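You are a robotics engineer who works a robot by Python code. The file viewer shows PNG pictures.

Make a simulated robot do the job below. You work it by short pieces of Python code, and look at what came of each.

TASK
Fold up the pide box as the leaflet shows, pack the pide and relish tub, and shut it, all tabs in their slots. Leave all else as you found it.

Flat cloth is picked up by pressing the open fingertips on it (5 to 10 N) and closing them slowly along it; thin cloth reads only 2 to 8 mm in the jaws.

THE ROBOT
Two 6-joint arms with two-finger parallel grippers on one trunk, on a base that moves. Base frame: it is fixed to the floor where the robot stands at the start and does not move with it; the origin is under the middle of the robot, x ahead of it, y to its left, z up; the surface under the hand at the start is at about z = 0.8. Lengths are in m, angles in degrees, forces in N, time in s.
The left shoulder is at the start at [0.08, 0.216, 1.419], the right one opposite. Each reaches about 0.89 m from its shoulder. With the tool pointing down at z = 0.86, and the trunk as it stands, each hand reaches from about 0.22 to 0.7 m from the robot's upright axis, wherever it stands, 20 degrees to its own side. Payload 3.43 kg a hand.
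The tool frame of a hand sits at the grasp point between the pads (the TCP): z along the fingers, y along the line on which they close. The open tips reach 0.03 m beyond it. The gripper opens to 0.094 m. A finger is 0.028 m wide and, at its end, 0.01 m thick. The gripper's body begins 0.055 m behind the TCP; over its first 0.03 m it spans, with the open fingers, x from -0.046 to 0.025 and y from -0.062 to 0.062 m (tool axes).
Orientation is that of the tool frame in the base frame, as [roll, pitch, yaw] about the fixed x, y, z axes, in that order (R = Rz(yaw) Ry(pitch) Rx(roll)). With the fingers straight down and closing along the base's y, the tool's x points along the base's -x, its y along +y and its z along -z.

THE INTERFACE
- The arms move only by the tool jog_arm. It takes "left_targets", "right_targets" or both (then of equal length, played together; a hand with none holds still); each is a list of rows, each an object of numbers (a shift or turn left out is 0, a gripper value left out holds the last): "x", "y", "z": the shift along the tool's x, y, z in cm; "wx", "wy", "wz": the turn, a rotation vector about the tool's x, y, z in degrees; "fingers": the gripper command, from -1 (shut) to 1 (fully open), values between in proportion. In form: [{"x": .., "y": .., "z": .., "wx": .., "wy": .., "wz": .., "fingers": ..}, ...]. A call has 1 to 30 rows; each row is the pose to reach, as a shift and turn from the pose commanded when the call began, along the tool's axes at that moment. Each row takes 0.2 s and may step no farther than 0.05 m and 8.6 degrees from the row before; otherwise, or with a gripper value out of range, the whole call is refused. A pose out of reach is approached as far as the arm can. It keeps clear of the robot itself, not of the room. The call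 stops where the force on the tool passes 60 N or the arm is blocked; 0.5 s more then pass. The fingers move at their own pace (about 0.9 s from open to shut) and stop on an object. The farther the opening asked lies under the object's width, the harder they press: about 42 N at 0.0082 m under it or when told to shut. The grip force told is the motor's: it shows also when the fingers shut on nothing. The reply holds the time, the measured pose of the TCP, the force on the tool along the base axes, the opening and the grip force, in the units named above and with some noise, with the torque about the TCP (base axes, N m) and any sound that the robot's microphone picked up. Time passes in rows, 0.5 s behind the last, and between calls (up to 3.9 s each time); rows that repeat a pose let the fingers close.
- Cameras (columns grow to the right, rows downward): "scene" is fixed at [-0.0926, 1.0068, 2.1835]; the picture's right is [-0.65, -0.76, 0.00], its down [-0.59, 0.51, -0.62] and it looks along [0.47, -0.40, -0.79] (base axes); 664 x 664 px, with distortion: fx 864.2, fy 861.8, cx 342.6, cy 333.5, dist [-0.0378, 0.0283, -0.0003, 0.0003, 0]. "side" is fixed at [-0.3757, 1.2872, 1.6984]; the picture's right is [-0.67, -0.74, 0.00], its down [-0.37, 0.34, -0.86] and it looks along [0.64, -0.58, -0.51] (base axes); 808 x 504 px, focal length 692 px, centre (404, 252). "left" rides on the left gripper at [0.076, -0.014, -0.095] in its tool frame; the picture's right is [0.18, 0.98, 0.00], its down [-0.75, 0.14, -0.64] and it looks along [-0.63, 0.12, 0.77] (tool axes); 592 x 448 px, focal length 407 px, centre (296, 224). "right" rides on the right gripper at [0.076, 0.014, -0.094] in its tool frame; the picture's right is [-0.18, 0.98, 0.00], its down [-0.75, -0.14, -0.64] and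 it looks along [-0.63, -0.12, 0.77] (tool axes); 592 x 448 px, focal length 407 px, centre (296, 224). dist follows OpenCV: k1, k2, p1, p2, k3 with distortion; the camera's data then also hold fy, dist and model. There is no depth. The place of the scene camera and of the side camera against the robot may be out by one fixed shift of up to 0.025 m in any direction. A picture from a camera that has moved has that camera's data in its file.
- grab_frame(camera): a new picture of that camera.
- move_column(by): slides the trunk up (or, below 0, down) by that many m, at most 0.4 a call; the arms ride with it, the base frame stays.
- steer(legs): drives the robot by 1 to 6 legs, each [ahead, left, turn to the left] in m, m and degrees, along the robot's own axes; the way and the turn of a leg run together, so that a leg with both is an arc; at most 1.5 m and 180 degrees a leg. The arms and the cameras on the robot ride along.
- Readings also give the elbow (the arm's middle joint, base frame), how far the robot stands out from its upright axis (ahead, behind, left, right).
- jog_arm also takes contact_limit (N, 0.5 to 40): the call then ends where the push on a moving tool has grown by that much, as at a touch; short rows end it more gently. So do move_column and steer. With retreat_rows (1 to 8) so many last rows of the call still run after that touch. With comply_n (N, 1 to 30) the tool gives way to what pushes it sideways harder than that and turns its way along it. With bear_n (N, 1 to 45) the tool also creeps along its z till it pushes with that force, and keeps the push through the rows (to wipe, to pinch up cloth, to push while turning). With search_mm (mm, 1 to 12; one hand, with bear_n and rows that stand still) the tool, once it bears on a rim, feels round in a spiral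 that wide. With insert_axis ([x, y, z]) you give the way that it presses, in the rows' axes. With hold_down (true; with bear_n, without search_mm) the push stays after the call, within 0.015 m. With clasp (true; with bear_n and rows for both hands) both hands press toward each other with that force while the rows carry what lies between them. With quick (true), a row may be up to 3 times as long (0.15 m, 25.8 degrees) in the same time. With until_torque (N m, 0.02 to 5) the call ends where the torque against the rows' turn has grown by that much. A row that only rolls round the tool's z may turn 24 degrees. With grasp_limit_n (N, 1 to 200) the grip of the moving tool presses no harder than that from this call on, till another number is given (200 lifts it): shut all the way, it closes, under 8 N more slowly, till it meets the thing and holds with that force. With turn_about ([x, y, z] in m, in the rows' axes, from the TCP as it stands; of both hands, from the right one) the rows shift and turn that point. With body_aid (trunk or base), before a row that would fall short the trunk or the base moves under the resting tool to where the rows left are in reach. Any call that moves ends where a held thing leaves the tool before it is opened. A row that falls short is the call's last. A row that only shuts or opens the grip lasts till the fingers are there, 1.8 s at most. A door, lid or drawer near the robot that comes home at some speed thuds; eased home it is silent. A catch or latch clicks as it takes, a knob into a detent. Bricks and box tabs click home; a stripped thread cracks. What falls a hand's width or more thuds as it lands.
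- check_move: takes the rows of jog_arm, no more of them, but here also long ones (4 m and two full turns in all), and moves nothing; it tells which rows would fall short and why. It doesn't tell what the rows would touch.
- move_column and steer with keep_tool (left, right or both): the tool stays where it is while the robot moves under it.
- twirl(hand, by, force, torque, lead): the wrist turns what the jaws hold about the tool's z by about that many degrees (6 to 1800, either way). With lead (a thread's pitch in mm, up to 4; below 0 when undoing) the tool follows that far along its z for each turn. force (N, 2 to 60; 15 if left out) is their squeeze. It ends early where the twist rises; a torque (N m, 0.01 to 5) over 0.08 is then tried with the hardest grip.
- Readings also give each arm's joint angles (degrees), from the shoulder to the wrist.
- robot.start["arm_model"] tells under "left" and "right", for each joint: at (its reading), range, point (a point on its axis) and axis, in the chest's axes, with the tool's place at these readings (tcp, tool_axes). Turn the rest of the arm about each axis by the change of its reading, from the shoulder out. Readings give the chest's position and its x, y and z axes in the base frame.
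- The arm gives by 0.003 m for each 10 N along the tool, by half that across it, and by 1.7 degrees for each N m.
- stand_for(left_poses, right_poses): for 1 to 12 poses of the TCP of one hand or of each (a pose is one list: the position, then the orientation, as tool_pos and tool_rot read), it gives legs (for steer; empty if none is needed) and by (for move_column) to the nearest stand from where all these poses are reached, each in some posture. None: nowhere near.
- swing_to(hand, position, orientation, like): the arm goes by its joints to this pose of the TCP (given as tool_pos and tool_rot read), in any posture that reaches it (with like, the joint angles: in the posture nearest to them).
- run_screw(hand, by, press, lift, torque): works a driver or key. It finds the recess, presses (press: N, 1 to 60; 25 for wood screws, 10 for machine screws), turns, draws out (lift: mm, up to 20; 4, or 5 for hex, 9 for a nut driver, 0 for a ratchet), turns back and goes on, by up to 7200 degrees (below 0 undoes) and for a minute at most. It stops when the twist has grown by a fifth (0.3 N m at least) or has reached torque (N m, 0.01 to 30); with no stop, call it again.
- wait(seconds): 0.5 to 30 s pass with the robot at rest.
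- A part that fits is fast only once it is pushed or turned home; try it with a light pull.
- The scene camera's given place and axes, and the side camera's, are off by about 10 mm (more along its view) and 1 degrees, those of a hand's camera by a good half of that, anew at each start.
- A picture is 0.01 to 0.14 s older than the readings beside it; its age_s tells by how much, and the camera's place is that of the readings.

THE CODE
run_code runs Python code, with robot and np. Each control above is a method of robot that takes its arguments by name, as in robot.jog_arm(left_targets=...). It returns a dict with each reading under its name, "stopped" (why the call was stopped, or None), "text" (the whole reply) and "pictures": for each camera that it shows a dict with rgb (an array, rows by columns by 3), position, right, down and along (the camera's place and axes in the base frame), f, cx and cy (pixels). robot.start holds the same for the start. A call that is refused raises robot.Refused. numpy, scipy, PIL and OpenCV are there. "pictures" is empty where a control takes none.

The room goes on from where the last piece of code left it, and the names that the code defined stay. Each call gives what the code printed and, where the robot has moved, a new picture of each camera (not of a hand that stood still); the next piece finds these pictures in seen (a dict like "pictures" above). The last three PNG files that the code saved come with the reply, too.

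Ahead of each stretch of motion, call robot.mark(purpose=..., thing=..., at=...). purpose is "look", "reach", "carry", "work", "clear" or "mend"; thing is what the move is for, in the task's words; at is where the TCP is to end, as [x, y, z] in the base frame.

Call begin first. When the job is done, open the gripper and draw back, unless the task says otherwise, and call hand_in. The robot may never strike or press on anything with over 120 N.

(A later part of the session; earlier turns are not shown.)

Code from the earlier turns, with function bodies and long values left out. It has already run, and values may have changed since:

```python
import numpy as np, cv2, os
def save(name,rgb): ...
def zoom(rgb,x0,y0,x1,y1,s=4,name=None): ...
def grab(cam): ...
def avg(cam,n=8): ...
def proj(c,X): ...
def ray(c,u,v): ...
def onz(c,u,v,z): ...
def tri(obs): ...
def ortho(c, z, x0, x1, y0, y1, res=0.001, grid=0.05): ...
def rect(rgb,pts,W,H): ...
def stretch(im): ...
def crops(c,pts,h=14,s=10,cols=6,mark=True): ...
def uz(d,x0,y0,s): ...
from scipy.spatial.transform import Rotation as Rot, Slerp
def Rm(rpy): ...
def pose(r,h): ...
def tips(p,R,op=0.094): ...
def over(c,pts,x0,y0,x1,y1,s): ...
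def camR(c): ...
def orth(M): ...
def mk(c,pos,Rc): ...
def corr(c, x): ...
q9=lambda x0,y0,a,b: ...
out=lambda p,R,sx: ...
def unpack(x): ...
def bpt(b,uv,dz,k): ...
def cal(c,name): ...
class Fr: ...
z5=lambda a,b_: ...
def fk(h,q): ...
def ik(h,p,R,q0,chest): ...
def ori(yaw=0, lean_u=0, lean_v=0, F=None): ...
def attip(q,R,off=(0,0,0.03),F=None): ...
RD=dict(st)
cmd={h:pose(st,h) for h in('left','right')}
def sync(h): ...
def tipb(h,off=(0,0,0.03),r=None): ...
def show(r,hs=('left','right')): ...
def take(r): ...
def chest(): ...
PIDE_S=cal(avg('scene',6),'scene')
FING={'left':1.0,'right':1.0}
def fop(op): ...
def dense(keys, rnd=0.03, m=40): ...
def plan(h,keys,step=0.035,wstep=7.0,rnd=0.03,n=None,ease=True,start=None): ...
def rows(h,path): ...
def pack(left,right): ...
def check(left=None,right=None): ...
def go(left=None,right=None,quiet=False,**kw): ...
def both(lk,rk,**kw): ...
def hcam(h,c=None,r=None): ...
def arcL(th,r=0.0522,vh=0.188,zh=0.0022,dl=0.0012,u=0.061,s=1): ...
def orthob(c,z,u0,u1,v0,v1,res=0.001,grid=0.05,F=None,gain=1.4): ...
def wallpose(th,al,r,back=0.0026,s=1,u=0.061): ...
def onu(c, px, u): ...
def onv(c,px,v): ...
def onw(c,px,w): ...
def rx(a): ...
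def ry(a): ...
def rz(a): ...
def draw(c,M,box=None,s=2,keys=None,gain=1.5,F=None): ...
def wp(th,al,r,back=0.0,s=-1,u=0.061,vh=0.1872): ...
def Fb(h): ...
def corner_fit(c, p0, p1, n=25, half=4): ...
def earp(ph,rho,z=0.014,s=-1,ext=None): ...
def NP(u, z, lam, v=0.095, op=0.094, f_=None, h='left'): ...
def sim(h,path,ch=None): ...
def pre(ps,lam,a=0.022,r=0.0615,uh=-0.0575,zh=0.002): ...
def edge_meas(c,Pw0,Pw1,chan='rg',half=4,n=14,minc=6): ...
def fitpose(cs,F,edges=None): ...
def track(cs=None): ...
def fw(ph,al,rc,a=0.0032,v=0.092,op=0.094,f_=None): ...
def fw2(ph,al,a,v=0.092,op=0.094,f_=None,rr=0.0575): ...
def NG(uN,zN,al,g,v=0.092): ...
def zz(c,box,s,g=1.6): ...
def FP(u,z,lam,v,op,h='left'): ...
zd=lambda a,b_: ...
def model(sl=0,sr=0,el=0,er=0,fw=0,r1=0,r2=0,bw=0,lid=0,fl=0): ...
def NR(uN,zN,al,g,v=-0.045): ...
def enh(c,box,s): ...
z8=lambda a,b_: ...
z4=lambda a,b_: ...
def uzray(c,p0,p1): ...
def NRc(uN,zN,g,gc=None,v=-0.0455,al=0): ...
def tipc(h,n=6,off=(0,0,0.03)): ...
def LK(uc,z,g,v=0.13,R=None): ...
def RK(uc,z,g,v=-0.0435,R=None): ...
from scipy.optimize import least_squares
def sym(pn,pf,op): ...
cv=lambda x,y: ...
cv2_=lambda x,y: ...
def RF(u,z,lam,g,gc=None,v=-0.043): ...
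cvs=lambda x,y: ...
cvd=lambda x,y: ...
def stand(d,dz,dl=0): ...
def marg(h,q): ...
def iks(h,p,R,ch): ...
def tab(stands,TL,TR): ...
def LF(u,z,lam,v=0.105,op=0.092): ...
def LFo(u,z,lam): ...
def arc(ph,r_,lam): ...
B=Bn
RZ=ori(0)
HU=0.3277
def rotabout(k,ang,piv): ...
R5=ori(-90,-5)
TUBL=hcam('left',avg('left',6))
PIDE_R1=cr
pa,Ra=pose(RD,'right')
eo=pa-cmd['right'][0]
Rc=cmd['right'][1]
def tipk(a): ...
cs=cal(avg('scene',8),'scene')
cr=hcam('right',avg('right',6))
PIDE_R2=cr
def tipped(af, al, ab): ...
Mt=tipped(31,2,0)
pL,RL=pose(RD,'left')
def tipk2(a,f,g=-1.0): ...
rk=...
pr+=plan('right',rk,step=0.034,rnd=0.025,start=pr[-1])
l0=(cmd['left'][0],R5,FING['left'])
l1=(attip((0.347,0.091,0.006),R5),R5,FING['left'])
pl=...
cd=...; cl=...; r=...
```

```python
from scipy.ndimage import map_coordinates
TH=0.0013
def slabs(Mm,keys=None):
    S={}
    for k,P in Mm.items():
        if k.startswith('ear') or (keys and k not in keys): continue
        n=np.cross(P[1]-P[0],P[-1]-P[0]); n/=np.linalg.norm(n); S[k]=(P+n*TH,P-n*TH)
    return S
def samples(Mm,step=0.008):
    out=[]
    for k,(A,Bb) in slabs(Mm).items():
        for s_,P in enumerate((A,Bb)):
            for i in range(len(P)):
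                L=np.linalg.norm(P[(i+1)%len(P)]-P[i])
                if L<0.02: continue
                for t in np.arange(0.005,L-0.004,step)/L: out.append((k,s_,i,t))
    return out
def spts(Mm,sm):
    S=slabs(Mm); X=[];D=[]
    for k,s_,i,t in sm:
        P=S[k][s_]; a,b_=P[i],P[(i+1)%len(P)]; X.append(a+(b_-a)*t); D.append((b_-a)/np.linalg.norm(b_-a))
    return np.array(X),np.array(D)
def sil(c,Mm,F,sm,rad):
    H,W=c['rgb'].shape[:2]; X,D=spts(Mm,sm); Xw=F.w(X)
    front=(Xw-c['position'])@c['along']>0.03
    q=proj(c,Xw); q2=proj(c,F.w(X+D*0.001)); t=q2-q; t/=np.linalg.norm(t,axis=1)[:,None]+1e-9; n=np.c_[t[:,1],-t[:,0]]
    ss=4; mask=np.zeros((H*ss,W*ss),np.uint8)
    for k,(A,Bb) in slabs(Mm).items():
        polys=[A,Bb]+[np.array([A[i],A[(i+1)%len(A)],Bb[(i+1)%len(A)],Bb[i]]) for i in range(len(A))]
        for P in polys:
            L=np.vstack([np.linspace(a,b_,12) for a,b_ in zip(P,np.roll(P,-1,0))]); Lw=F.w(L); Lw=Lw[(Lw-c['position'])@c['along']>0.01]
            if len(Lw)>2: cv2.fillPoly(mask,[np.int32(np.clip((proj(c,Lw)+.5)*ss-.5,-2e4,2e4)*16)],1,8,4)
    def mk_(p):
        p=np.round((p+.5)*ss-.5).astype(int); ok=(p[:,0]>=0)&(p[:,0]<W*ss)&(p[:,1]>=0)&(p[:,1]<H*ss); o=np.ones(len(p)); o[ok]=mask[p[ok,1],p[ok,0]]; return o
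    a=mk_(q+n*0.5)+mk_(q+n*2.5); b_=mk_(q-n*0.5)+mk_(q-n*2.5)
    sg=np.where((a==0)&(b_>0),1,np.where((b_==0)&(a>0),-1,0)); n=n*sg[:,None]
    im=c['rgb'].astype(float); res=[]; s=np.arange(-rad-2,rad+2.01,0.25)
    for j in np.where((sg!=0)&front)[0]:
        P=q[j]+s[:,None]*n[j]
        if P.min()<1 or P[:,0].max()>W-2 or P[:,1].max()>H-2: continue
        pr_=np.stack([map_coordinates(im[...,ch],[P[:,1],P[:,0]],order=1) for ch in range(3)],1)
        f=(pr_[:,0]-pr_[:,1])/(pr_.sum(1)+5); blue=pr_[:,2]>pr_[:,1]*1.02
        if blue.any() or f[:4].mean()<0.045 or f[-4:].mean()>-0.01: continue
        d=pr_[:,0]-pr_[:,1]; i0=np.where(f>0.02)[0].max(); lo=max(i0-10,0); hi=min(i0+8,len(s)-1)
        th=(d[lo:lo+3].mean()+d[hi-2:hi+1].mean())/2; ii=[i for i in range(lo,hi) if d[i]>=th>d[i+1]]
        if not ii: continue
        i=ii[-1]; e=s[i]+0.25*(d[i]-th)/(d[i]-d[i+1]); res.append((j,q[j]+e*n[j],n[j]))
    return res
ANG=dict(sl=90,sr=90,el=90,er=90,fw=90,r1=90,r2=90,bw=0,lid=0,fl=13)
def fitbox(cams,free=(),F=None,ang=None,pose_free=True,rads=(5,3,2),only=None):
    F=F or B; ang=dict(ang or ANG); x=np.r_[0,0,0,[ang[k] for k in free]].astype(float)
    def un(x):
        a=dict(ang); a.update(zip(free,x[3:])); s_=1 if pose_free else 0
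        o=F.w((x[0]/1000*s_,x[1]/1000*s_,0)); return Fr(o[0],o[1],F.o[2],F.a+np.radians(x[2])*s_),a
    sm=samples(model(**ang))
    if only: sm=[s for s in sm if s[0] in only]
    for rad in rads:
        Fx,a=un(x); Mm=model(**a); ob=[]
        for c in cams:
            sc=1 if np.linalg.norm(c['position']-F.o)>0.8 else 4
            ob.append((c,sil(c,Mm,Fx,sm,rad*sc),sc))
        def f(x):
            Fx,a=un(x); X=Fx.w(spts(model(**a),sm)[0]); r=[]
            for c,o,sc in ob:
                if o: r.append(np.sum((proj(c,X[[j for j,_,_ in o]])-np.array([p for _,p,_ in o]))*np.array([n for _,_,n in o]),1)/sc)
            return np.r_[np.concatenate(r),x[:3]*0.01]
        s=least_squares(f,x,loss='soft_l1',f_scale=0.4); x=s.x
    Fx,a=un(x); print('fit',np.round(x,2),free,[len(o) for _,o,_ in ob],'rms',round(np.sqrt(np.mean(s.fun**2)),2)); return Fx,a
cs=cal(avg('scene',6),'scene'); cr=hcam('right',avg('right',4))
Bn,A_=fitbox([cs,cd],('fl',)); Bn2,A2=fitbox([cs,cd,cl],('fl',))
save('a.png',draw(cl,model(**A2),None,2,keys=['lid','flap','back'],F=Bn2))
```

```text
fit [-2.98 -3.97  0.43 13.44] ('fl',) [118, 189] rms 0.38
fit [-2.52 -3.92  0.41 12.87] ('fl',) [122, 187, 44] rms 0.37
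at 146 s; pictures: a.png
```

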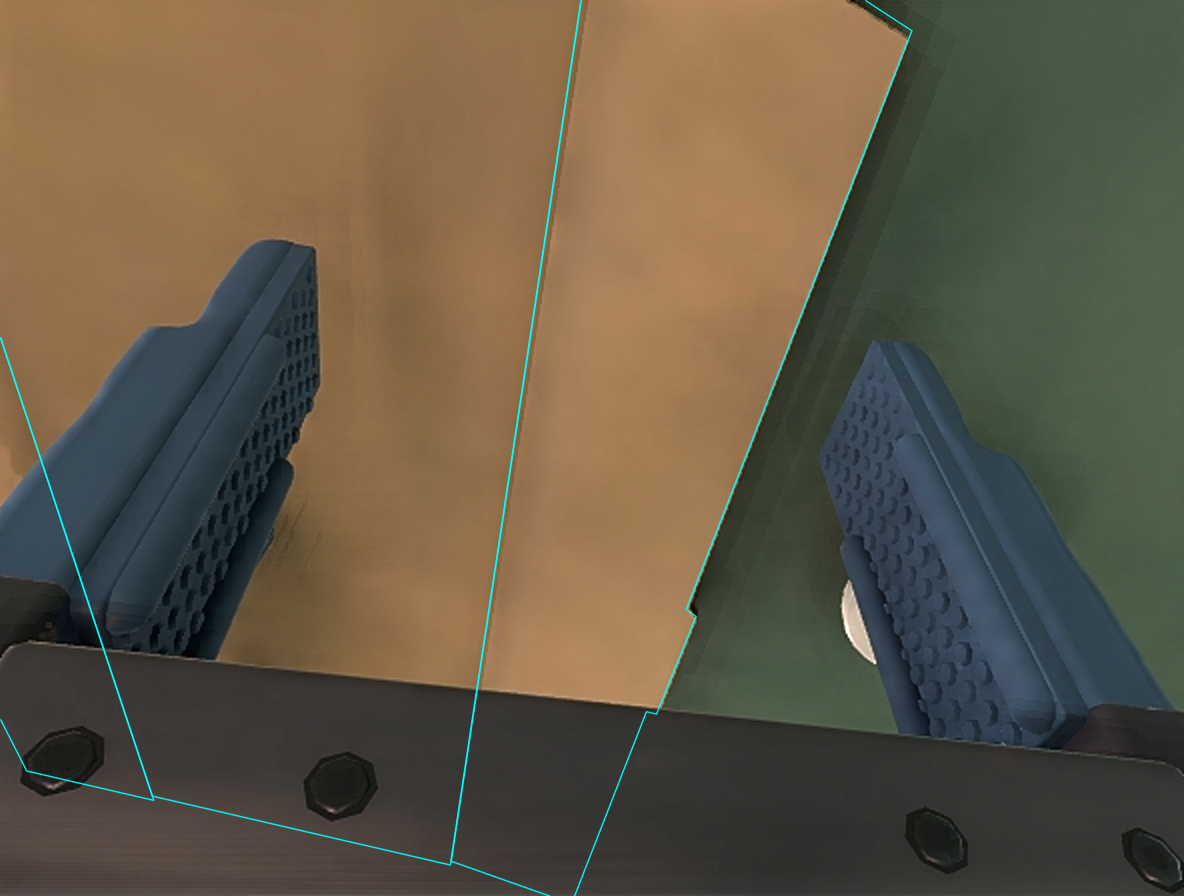

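```python
B=Bn2; LY=ori(-90); RY=ori(90); RZ=ori(0); HU=0.3284
kr2=(attip((0.2475,-0.036,0.002),RZ),RZ,1.0)
robot.mark(purpose='work',thing='hold the lid of the pide box down',at=list(map(float,kr2[0])))
r=go(right=[kr2]*4,bear_n=28,hold_down=True)
eo=(pose(RD,'left')[0]-cmd['left'][0])@B.R; du,dz=-eo[0],-eo[2]; print(du,dz)
def LFo(u,z,lam): return LF(u+du,z+dz,lam,op=0.094)
def arc(ph,r_,lam): return LFo(HU+r_*np.cos(np.radians(ph)),0.002+r_*np.sin(np.radians(ph)),lam)
pl=[LFo(0.3865,0.020,-8),LFo(0.385,0.008,-7.5),LFo(0.382,0.0035,-7.5),LFo(0.376,0.003,-8),LFo(0.373,0.010,-10),LFo(0.368,0.0178,-12),LFo(0.361,0.0265,-14),
    LFo(0.352,0.0345,-15),LFo(0.340,0.041,-14),arc(90,0.0425,-11),arc(108,0.0425,-8),arc(126,0.0425,-6),arc(143,0.0425,-5),arc(158,0.0425,-5),arc(171,0.0425,-5),LFo(0.2855,0.001,-5),LFo(0.2855,-0.003,-5)]
r=check(left=pl)
if 'every row' in r['text']:
    robot.mark(purpose='work',thing='lid flap of the pide box (fold it over, set its crease)',at=list(map(float,pl[-1][0])))
    r=go(left=pl)
    FO=np.array([0,0.047,0.03]); print('F',np.round(tipb('left',FO)*1000,1),'N',np.round(tipb('left',FO*[1,-1,1])*1000,1))
```

```text
t 147.0 stopped: None
  > left_mean force: [0.05, -0.13, -0.31]
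  > right_mean force: [1.24, -1.04, 25.23]
  > right_still pressing with: 28
  > right joints allow a turn about the tool's z of: [140.0, -200.0]
 left  tip(box) [341.5 107.9  35.9] cmd-err [-5.3  1.4  1.5] rot-err [ 0.1 -0.   0. ] F(box) [ 0.2 -0.5  0.3] T [ 0.05 -0.01 -0.02] open 0.0942 grip 0.1
 right tip(box) [251.2 -35.7   3.5] cmd-err [3.5 0.3 1.5] rot-err [ 0.1 -0.4 -0.6] F(box) [ 1.4 -2.1 29.3] T [-0.08  0.17 -0.13] open 0.0936 grip 0.0
0.005258555303111555 -0.0014899952935898406
every row is in reach
t 150.9 stopped: None
  > right_still pressing with: 28
  > left joints allow a turn about the tool's z of: [90.0, -250.0]
 left  tip(box) [240.4 104.1   9.9] cmd-err [-4.4 -0.9 10.4] rot-err [ 0.  -1.8  0. ] F(box) [-5.2 -0.8 22.3] T [-0.   -0.81  0.01] open 0.0933 grip 0.1
 right tip(box) [250.8 -35.    3.4] cmd-err [-0.5  0.7 -0.1] rot-err [-0.2 -0.1  0.5] F(box) [ 2.6  1.8 28.5] T [-0.14  0.19  0.11] open 0.0936 grip 0.0
F [287.4 104.1   7.3] N [193.5 104.1  12.6]
at 151 s; pictures: scene, right, left, side
```

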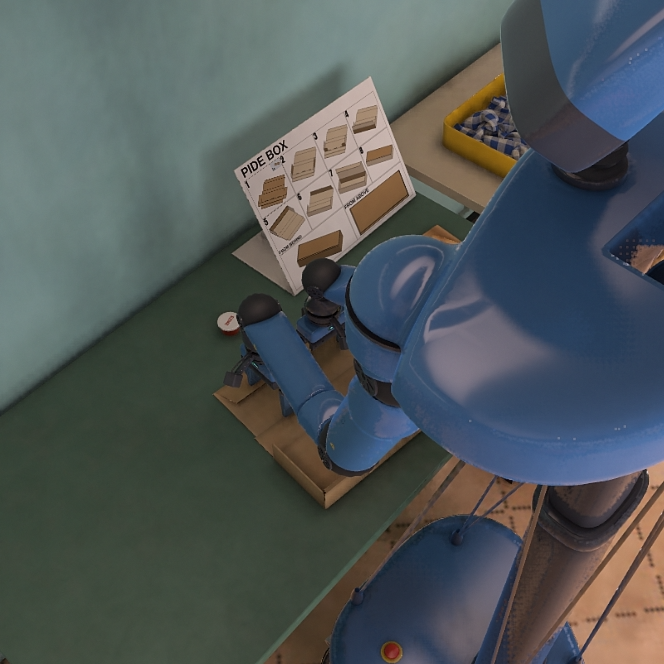

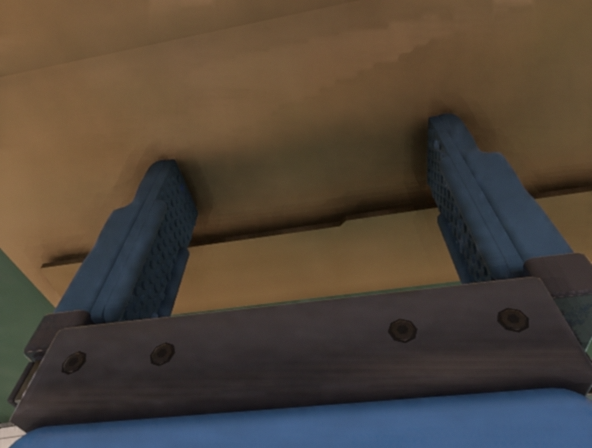

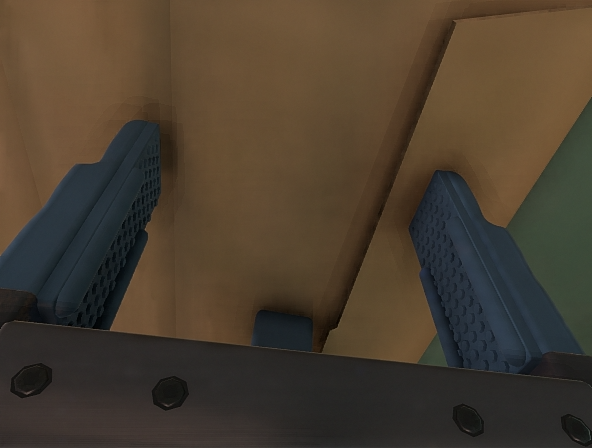

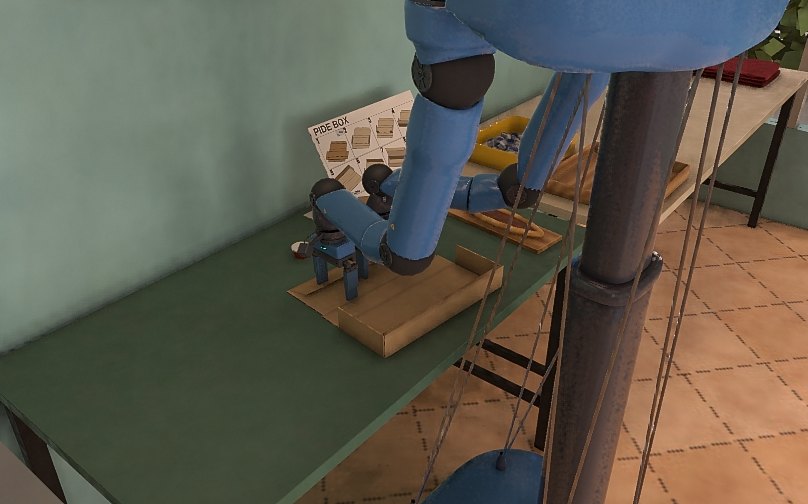

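```python
PIDE_D=cal(avg('side',12),'side')
def gridimg(c,box,s,g=1.7,st=10):
    im=np.ascontiguousarray(zz(c,box,s,g)); x0,y0,x1,y1=box
    for x in range((x0//st+1)*st,x1,st):
        X=int((x-x0+.5)*s-.5); cv2.line(im,(X,0),(X,8),(255,255,0),1); 
        if x%(2*st)==0: cv2.putText(im,str(x),(X-12,20),0,0.4,(255,255,0),1)
    for y in range((y0//st+1)*st,y1,st):
        Y=int((y-y0+.5)*s-.5); cv2.line(im,(0,Y),(8,Y),(255,255,0),1)
        if y%(2*st)==0: cv2.putText(im,str(y),(10,Y+4),0,0.4,(255,255,0),1)
    return im
save('a.png',np.hstack([gridimg(PIDE_S,(395,215,560,340),6,1.5),gridimg(PIDE_D,(435,180,575,305),6,1.6)]))
save('b.png',np.hstack([gridimg(PIDE_R1,(0,160,190,300),5,1.5),gridimg(PIDE_R2,(0,90,190,300),3.3333,1.5)[:700]]))
save('c.png',gridimg(TUBL,(420,230,592,375),7,1.6))
```

```text
at 151 s; pictures: a.png, b.png, c.png
```

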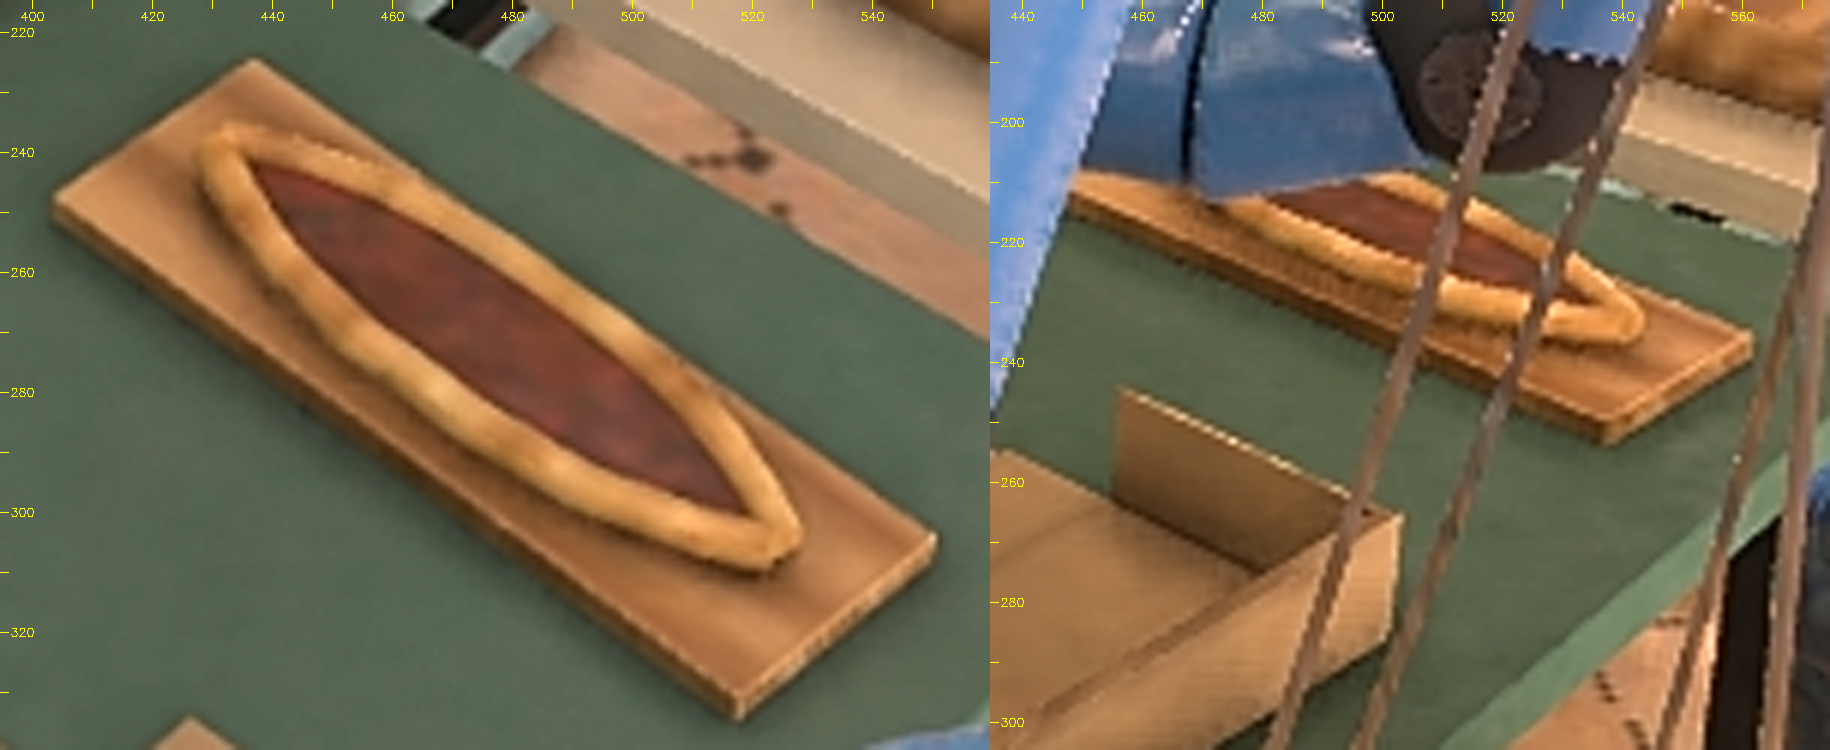

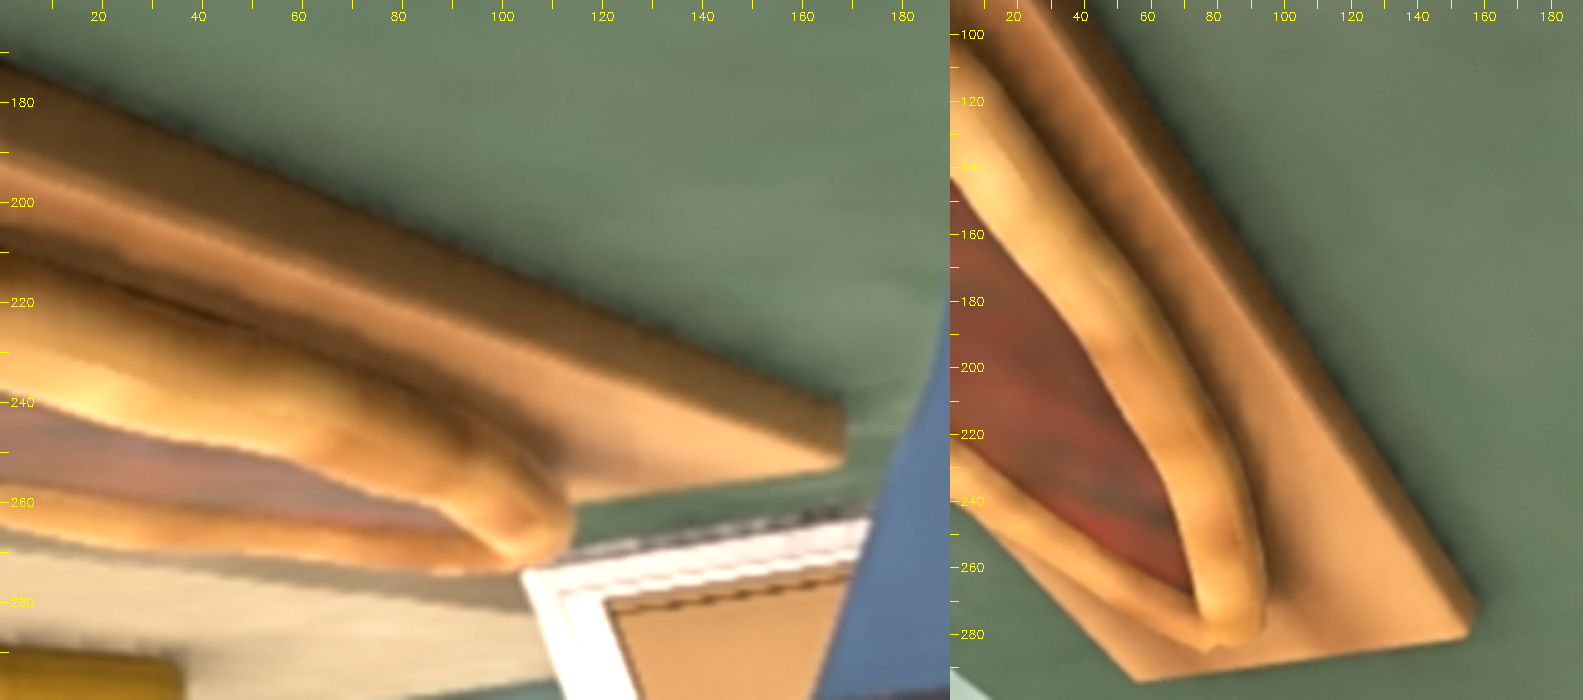

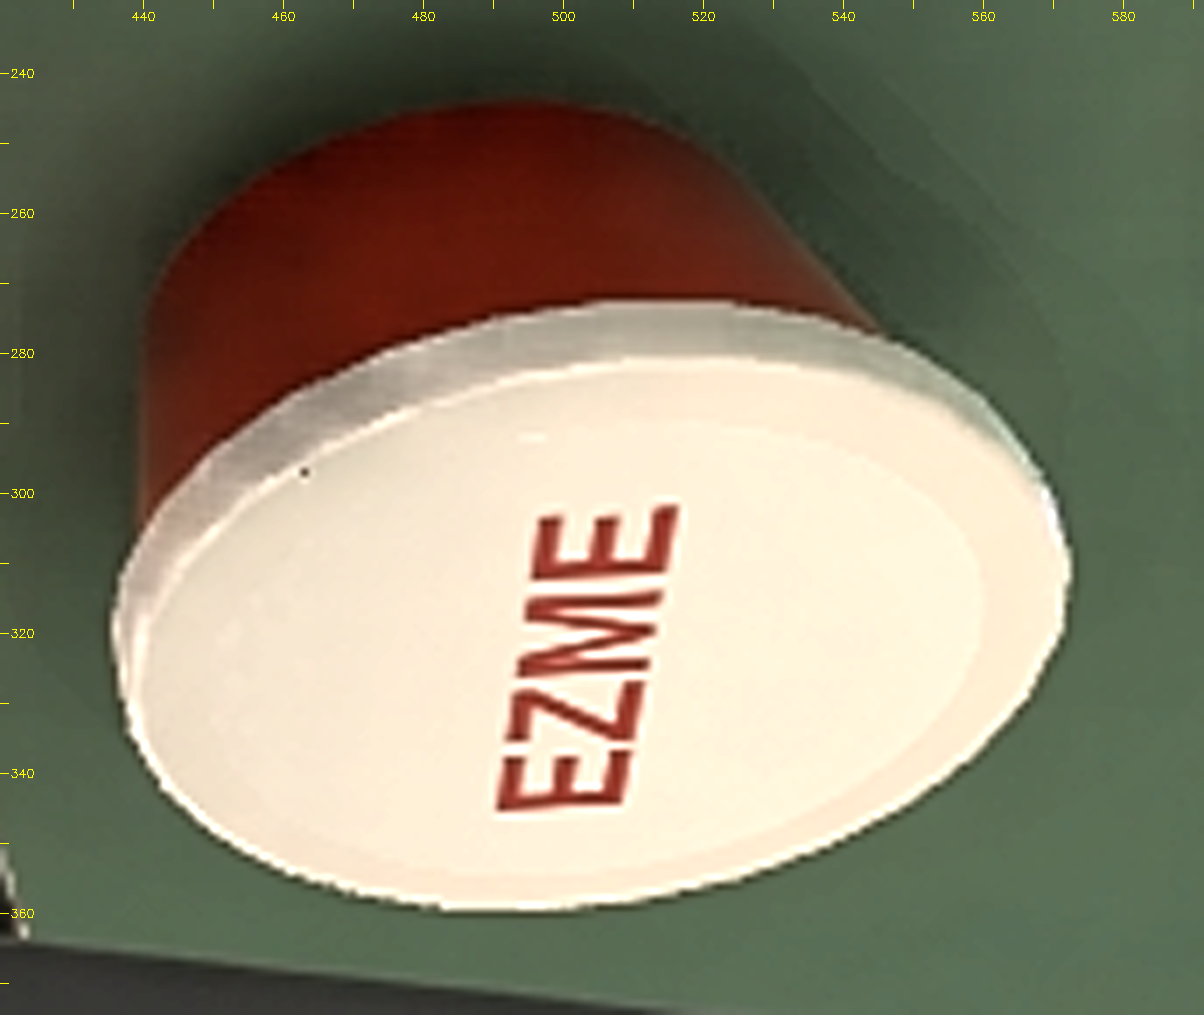

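```python
S_=lambda x,y:(np.array([x,y])+.5)/6-.5+[395,215]
D_=lambda x,y:(np.array([x-990,y])+.5)/6-.5+[435,180]
R1_=lambda x,y:(np.array([x,y])+.5)/5-.5+[0,160]
R2_=lambda x,y:(np.array([x-950,y])+.5)/3.3333-.5+[0,90]
T_=lambda x,y:(np.array([x,y])+.5)/7-.5+[420,230]
def T3(n,obs):
    X,res=tri([(c,*q) for c,q in obs]); print(n,np.round(B.b(X)*1000,1),res); return B.b(X)
T3('board far-left top',[(PIDE_S,S_(53,197)),(PIDE_R1,R1_(845,464)),(PIDE_R2,R2_(1469,635))])
T3('board far-left bottom',[(PIDE_S,S_(54,215)),(PIDE_R1,R1_(847,405)),(PIDE_R2,R2_(1479,602))])
T3('board far-right top',[(PIDE_S,S_(253,58)),(PIDE_R2,R2_(1137,682))])
T3('board near-left top',[(PIDE_S,S_(739,703)),(PIDE_D,D_(1608,424))])
T3('board near-right top',[(PIDE_S,S_(937,538)),(PIDE_D,D_(1752,336))])
T3('pide far tip',[(PIDE_S,S_(222,143)),(PIDE_R1,R1_(540,535)),(PIDE_R2,R2_(1228,628))])
T3('pide near tip',[(PIDE_S,S_(778,542)),(PIDE_D,D_(1625,322))])
T3('filling far tip',[(PIDE_S,S_(243,164)),(PIDE_R2,R2_(1195,600))])
for z in (0.020,0.024):
    print(z,'near tip',np.round(onw(PIDE_S,S_(778,542),z)*1000,1),'mid left crust',np.round(onw(PIDE_S,S_(440,403),z)*1000,1),'mid right crust',np.round(onw(PIDE_S,S_(560,290),z)*1000,1))
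# tub
top=[T_(*q) for q in[(137,690),(160,600),(300,452),(480,385),(660,357),(850,378),(1000,445),(1070,575),(1040,660),(900,800),(700,888),(500,910),(300,877),(170,790)]]
bot=[T_(*q) for q in[(160,268),(230,190),(330,135),(430,105),(520,99),(620,112),(700,150)]]
def circ(P):
    P=np.array(P)[:,:2]; s=least_squares(lambda x:np.linalg.norm(P-x[:2],axis=1)-x[2],np.r_[P.mean(0),0.02]); return np.round(s.x*1000,1)
print('bottom',circ([onw(TUBL,q,0.0008) for q in bot]))
for z in (0.022,0.024,0.026,0.028): print(z,circ([onw(TUBL,q,z) for q in top]))
print('fixed cams',B.b(np.array([0.90890874,0.46232362,0.82261774])))
```

```text
board far-left top [ 355.1 -365.7   11. ] [array([-0.3,  0.1]), array([-0.8,  0.4]), array([ 0.3, -0.1])]
board far-left bottom [ 356.  -366.7   -1.7] [array([-0.7,  0.7]), array([-1.9,  0.8]), array([-0. ,  0.6])]
board far-right top [ 356.7 -474.6   11. ] [array([-0.1,  0. ]), array([-0.3, -0. ])]
board near-left top [  26.7 -370.7    9.6] [array([0.1, 0. ]), array([-0.1, -0. ])]
board near-right top [  29.9 -481.3    7.2] [array([-0.1, -0. ]), array([0.1, 0. ])]
pide far tip [ 324.6 -418.6   24.9] [array([-1.5,  0.6]), array([-4.1,  1.5]), array([ 0.6, -0.1])]
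pide near tip [  58.4 -424.4   25. ] [array([-0.1, -0. ]), array([0.1, 0. ])]
filling far tip [ 307.9 -416.6   29.6] [array([ 0.1, -0. ]), array([0.2, 0. ])]
0.02 near tip [  60.5 -428.4   20. ] mid left crust [ 183.9 -389.5   20. ] mid right crust [ 192.3 -462.8   20. ]
0.024 near tip [  58.7 -425.3   24. ] mid left crust [ 181.8 -386.5   24. ] mid right crust [ 190.1 -459.6   24. ]
bottom [432.6  59.4  18.1]
0.022 [436.8  54.8  24.5]
0.024 [435.1  57.   24.1]
0.026 [433.3  59.2  23.6]
0.028 [431.5  61.4  23.2]
fixed cams [0.43828863 0.05564477 0.02311774]
at 151 s; pictures: none, as the robot has not moved
```

```python
pR,_=pose(RD,'right'); cmd['right']=(pR+B.R@np.array([0.0,0.0,-0.013]),RZ)
TUB=np.array([0.4345,0.058,0.0235]); RT=ori(0,22)
ktub=attip(TUB,RT,(0,0,0.018))
pl=[LFo(0.2865,0.007,-5),arc(158,0.0425,-5),arc(138,0.0425,-5),arc(118,0.0425,-5),arc(99,0.0425,-6),arc(82,0.044,-6)]
Ra_=ori(-88,-2); Rb_=ori(-50,14)
lk=[(attip((0.297,0.104,0.08),Ra_),Ra_,fop(0.09)),(attip((0.37,0.085,0.09),Rb_),Rb_,fop(0.078)),(ktub+B.R@[-0.006,0,0.036],RT,fop(0.07))]
pl+=plan('left',lk,start=pl[-1],wstep=8.0,rnd=0.025)
RP=ori(1.2); PID=np.array([0.1915,-0.4215,0.0135])
r0=(cmd['right'][0],RZ,1.0)
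rk=[(attip((0.245,-0.04,0.05),RZ),RZ,1.0),(attip((0.205,-0.33,0.075),RP),RP,1.0),(attip(PID+[0,0,0.045],RP),RP,1.0)]
pr=[r0]*4+plan('right',rk,start=r0,n=len(pl)-4,rnd=0.04)
print(len(pl),len(pr))
r=check(left=pl,right=pr)
if 'every row' in r['text']:
    robot.mark(purpose='reach',thing='relish tub and pide',at=list(map(float,pl[-1][0])))
    r=go(left=pl,right=pr)
    cl=hcam('left',avg('left',6)); cr=hcam('right',avg('right',8)); cd=cal(avg('side',6),'side'); cs=cal(avg('scene',6),'scene')
    ANG['fl']=78; Bn,A_=fitbox([cs,cd],('fl',))
    save('a.png',np.hstack([gridimg(cl,(0,0,592,448),1.6,1.5,20),gridimg(cr,(0,0,592,448),1.6,1.4,20)]))
    save('b.png',draw(cd,model(**A_),(270,200,510,365),6,keys=['front','sideL','sideR','lid','flap','back'],F=Bn))
```

```text
20 20
every row is in reach
t 155.4 stopped: None
  > left joints allow a turn about the tool's z of: [190.0, -150.0]
  > right joints allow a turn about the tool's z of: [200.0, -140.0]
 left  tip(box) [428.7  59.1  50.7] cmd-err [-4.4  1.   2.3] rot-err [ 0.2 -0.1 -0.1] F(box) [-0.6  0.5  0. ] T [-0.04  0.03  0.  ] open 0.0701 grip 0.1
 right tip(box) [ 187.5 -423.1   57.6] cmd-err [-3.7 -1.7 -0.9] rot-err [ 0.2  0.4 -0.4] F(box) [-0.1 -0.2  0.2] T [ 0.    0.   -0.02] open 0.0939 grip 0.1
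fit [-3.72 -2.59  0.42 88.79] ('fl',) [125, 189] rms 0.36
at 155 s; pictures: scene, right, left, side, a.png, b.png
```

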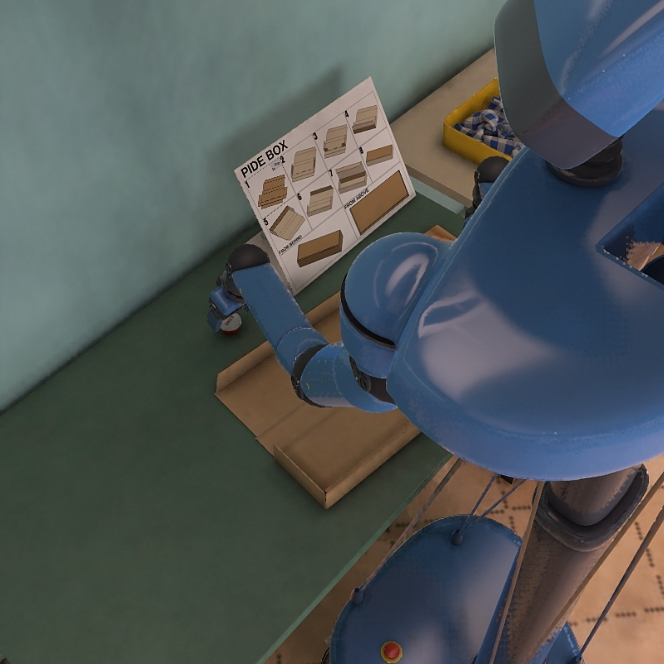

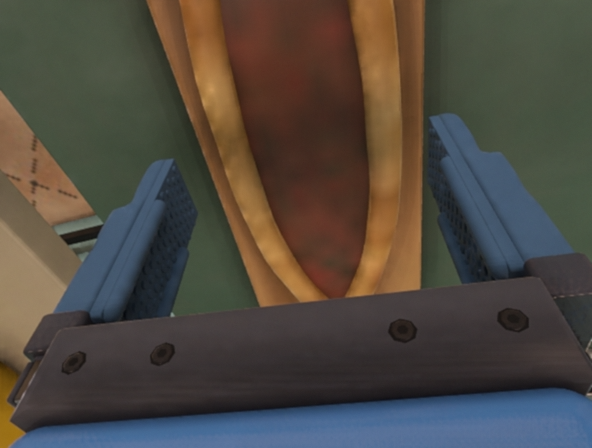

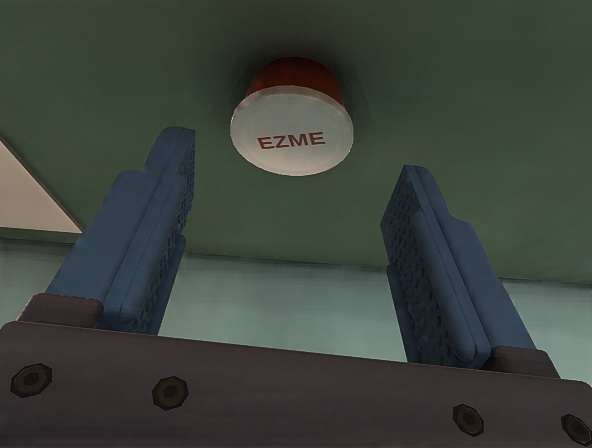

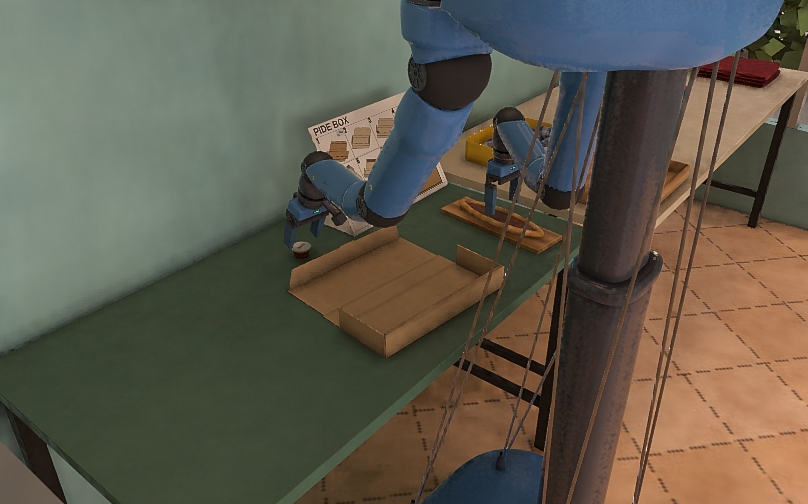

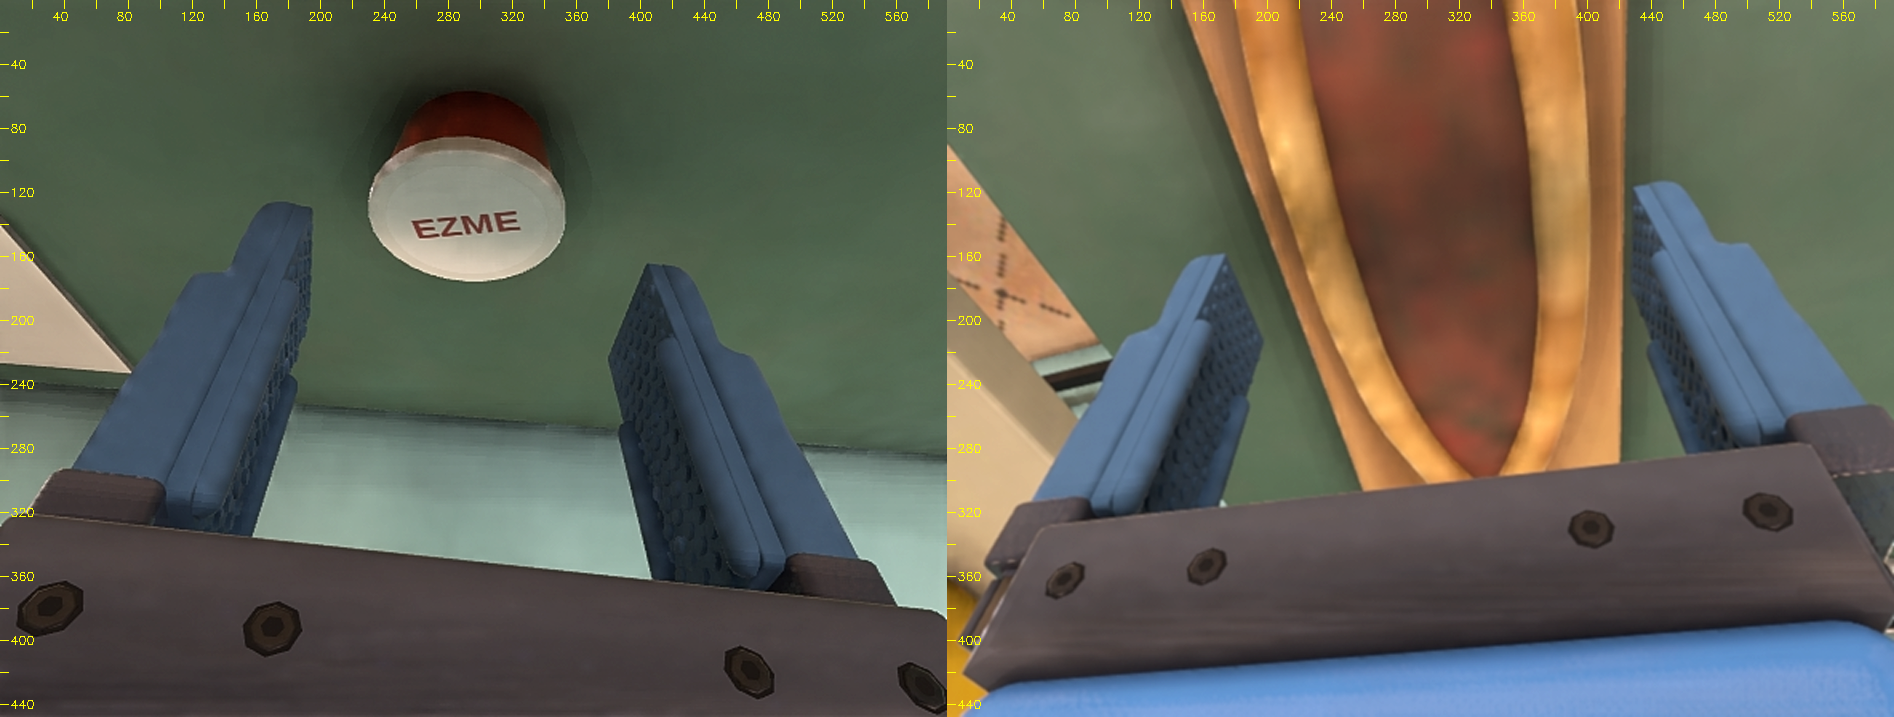

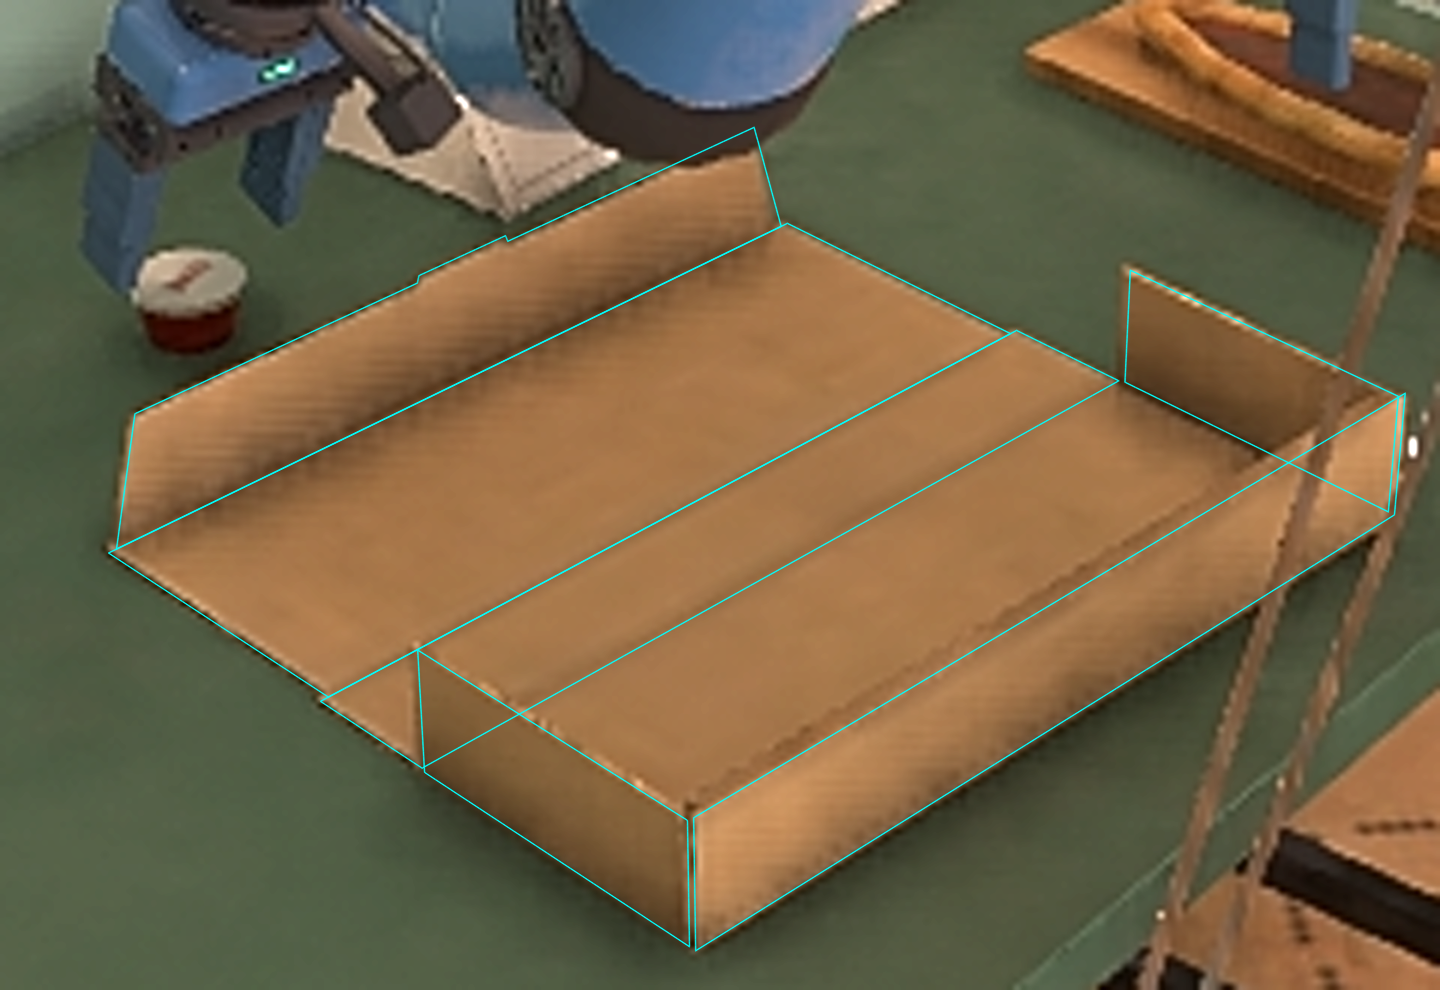

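```python
save('a.png',np.hstack([orthob(cr,0.022,0.10,0.33,-0.50,-0.35,0.00025,grid=0.01,gain=1.4),orthob(cl,0.025,0.385,0.485,0.01,0.11,0.00025,grid=0.01,gain=1.5).repeat(1,0)[:920] if False else np.zeros((920,2,3),np.uint8)]) if False else orthob(cr,0.022,0.10,0.33,-0.50,-0.35,0.00025,grid=0.02,gain=1.4))
save('b.png',orthob(cl,0.025,0.385,0.485,0.01,0.11,0.0002,grid=0.02,gain=1.5))
print(B.b(cr['position']),B.b(cl['position']))
```

```text
[ 0.10497037 -0.41033805  0.19052767] [0.31020718 0.04493272 0.1323714 ]
at 155 s; pictures: a.png, b.png
```

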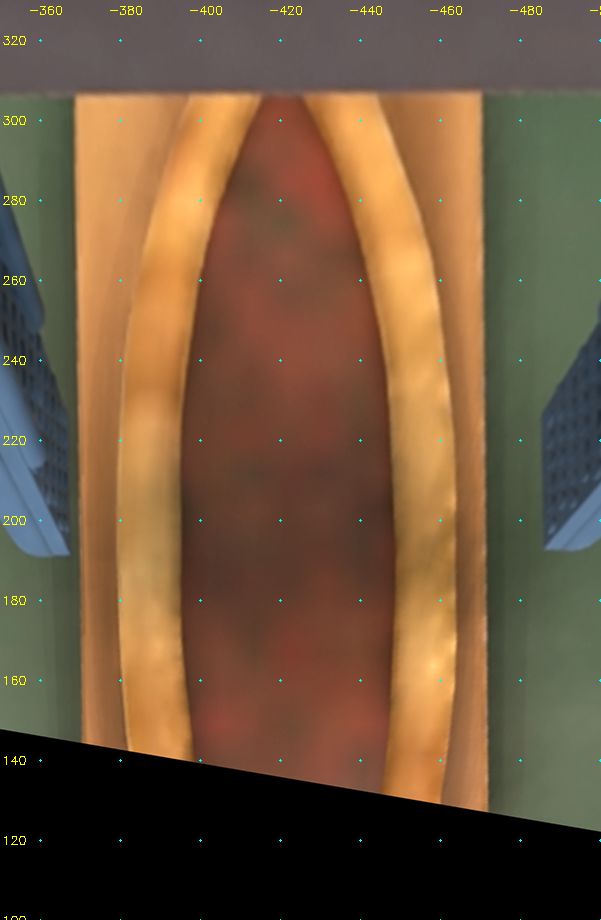

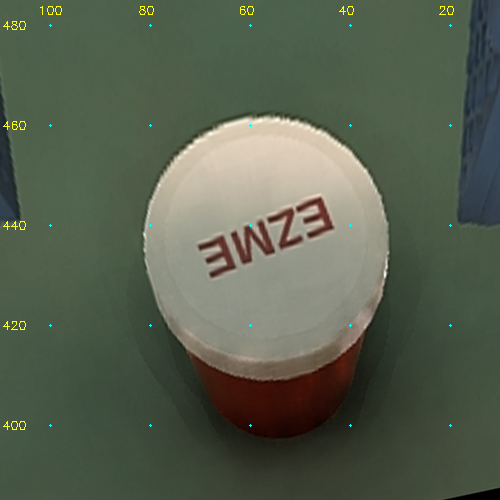

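```python
sync('left'); sync('right')
TUB=np.array([0.4355,0.0575,0.0235]); ktub=attip(TUB,RT,(0,0,0.018))
RP=ori(0.6); kp=attip((0.192,-0.4215,0.0142),RP)
pl,pr=both([(ktub,RT,fop(0.062))],[(attip((0.191,-0.4215,0.038),RP),RP,1.0),(kp,RP,1.0)],step=0.016,rnd=0.005)
robot.mark(purpose='reach',thing='pide and relish tub',at=list(map(float,kp)))
r=go(left=pl,right=pr)
if abs(Fb('right')[2])<4 and abs(Fb('left')[2])<4:
    r=go(left=[(ktub,RT,-1.0)]*2,right=[(kp,RP,-1.0)]*2,grasp_limit_n=10)
```

```text
t 157.3 stopped: None
  > left joints allow a turn about the tool's z of: [190.0, -150.0]
  > right joints allow a turn about the tool's z of: [200.0, -140.0]
 left  tip(box) [441.8  57.6  11.1] cmd-err [ 1.9  0.  -1.3] rot-err [ 0.2  0.1 -0.1] F(box) [-0.2  0.1 -0.3] T [ 0.01 -0.01  0.  ] open 0.0621 grip 0.1
 right tip(box) [ 191.2 -422.1   14. ] cmd-err [-0.8 -0.5 -0.2] rot-err [-0.2 -0.   0.3] F(box) [-0.1 -0.4  0.7] T [0.03 0.01 0.03] open 0.0939 grip 0.2
t 159.2 stopped: None
  > left_mean force: [0.04, 0.1, 0.07]
  > right_mean force: [-0.48, 0.32, 0.83]
  > left joints allow a turn about the tool's z of: [190.0, -150.0]
  > right joints allow a turn about the tool's z of: [200.0, -140.0]
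 left  tip(box) [441.4  56.3  11.9] cmd-err [ 1.4 -1.2 -0.5] rot-err [ 0.2  0.1 -0.1] F(box) [-0.6 -0.4  0.6] T [-0.   -0.01  0.02] open 0.0479 grip 10.9
 right tip(box) [ 191.5 -422.    14. ] cmd-err [-0.5 -0.5 -0.2] rot-err [-0.1 -0.   0.1] F(box) [0.  0.4 1. ] T [ 0.05 -0.01 -0.02] open 0.0798 grip 11.7
at 159 s; pictures: scene, right, left, side
```

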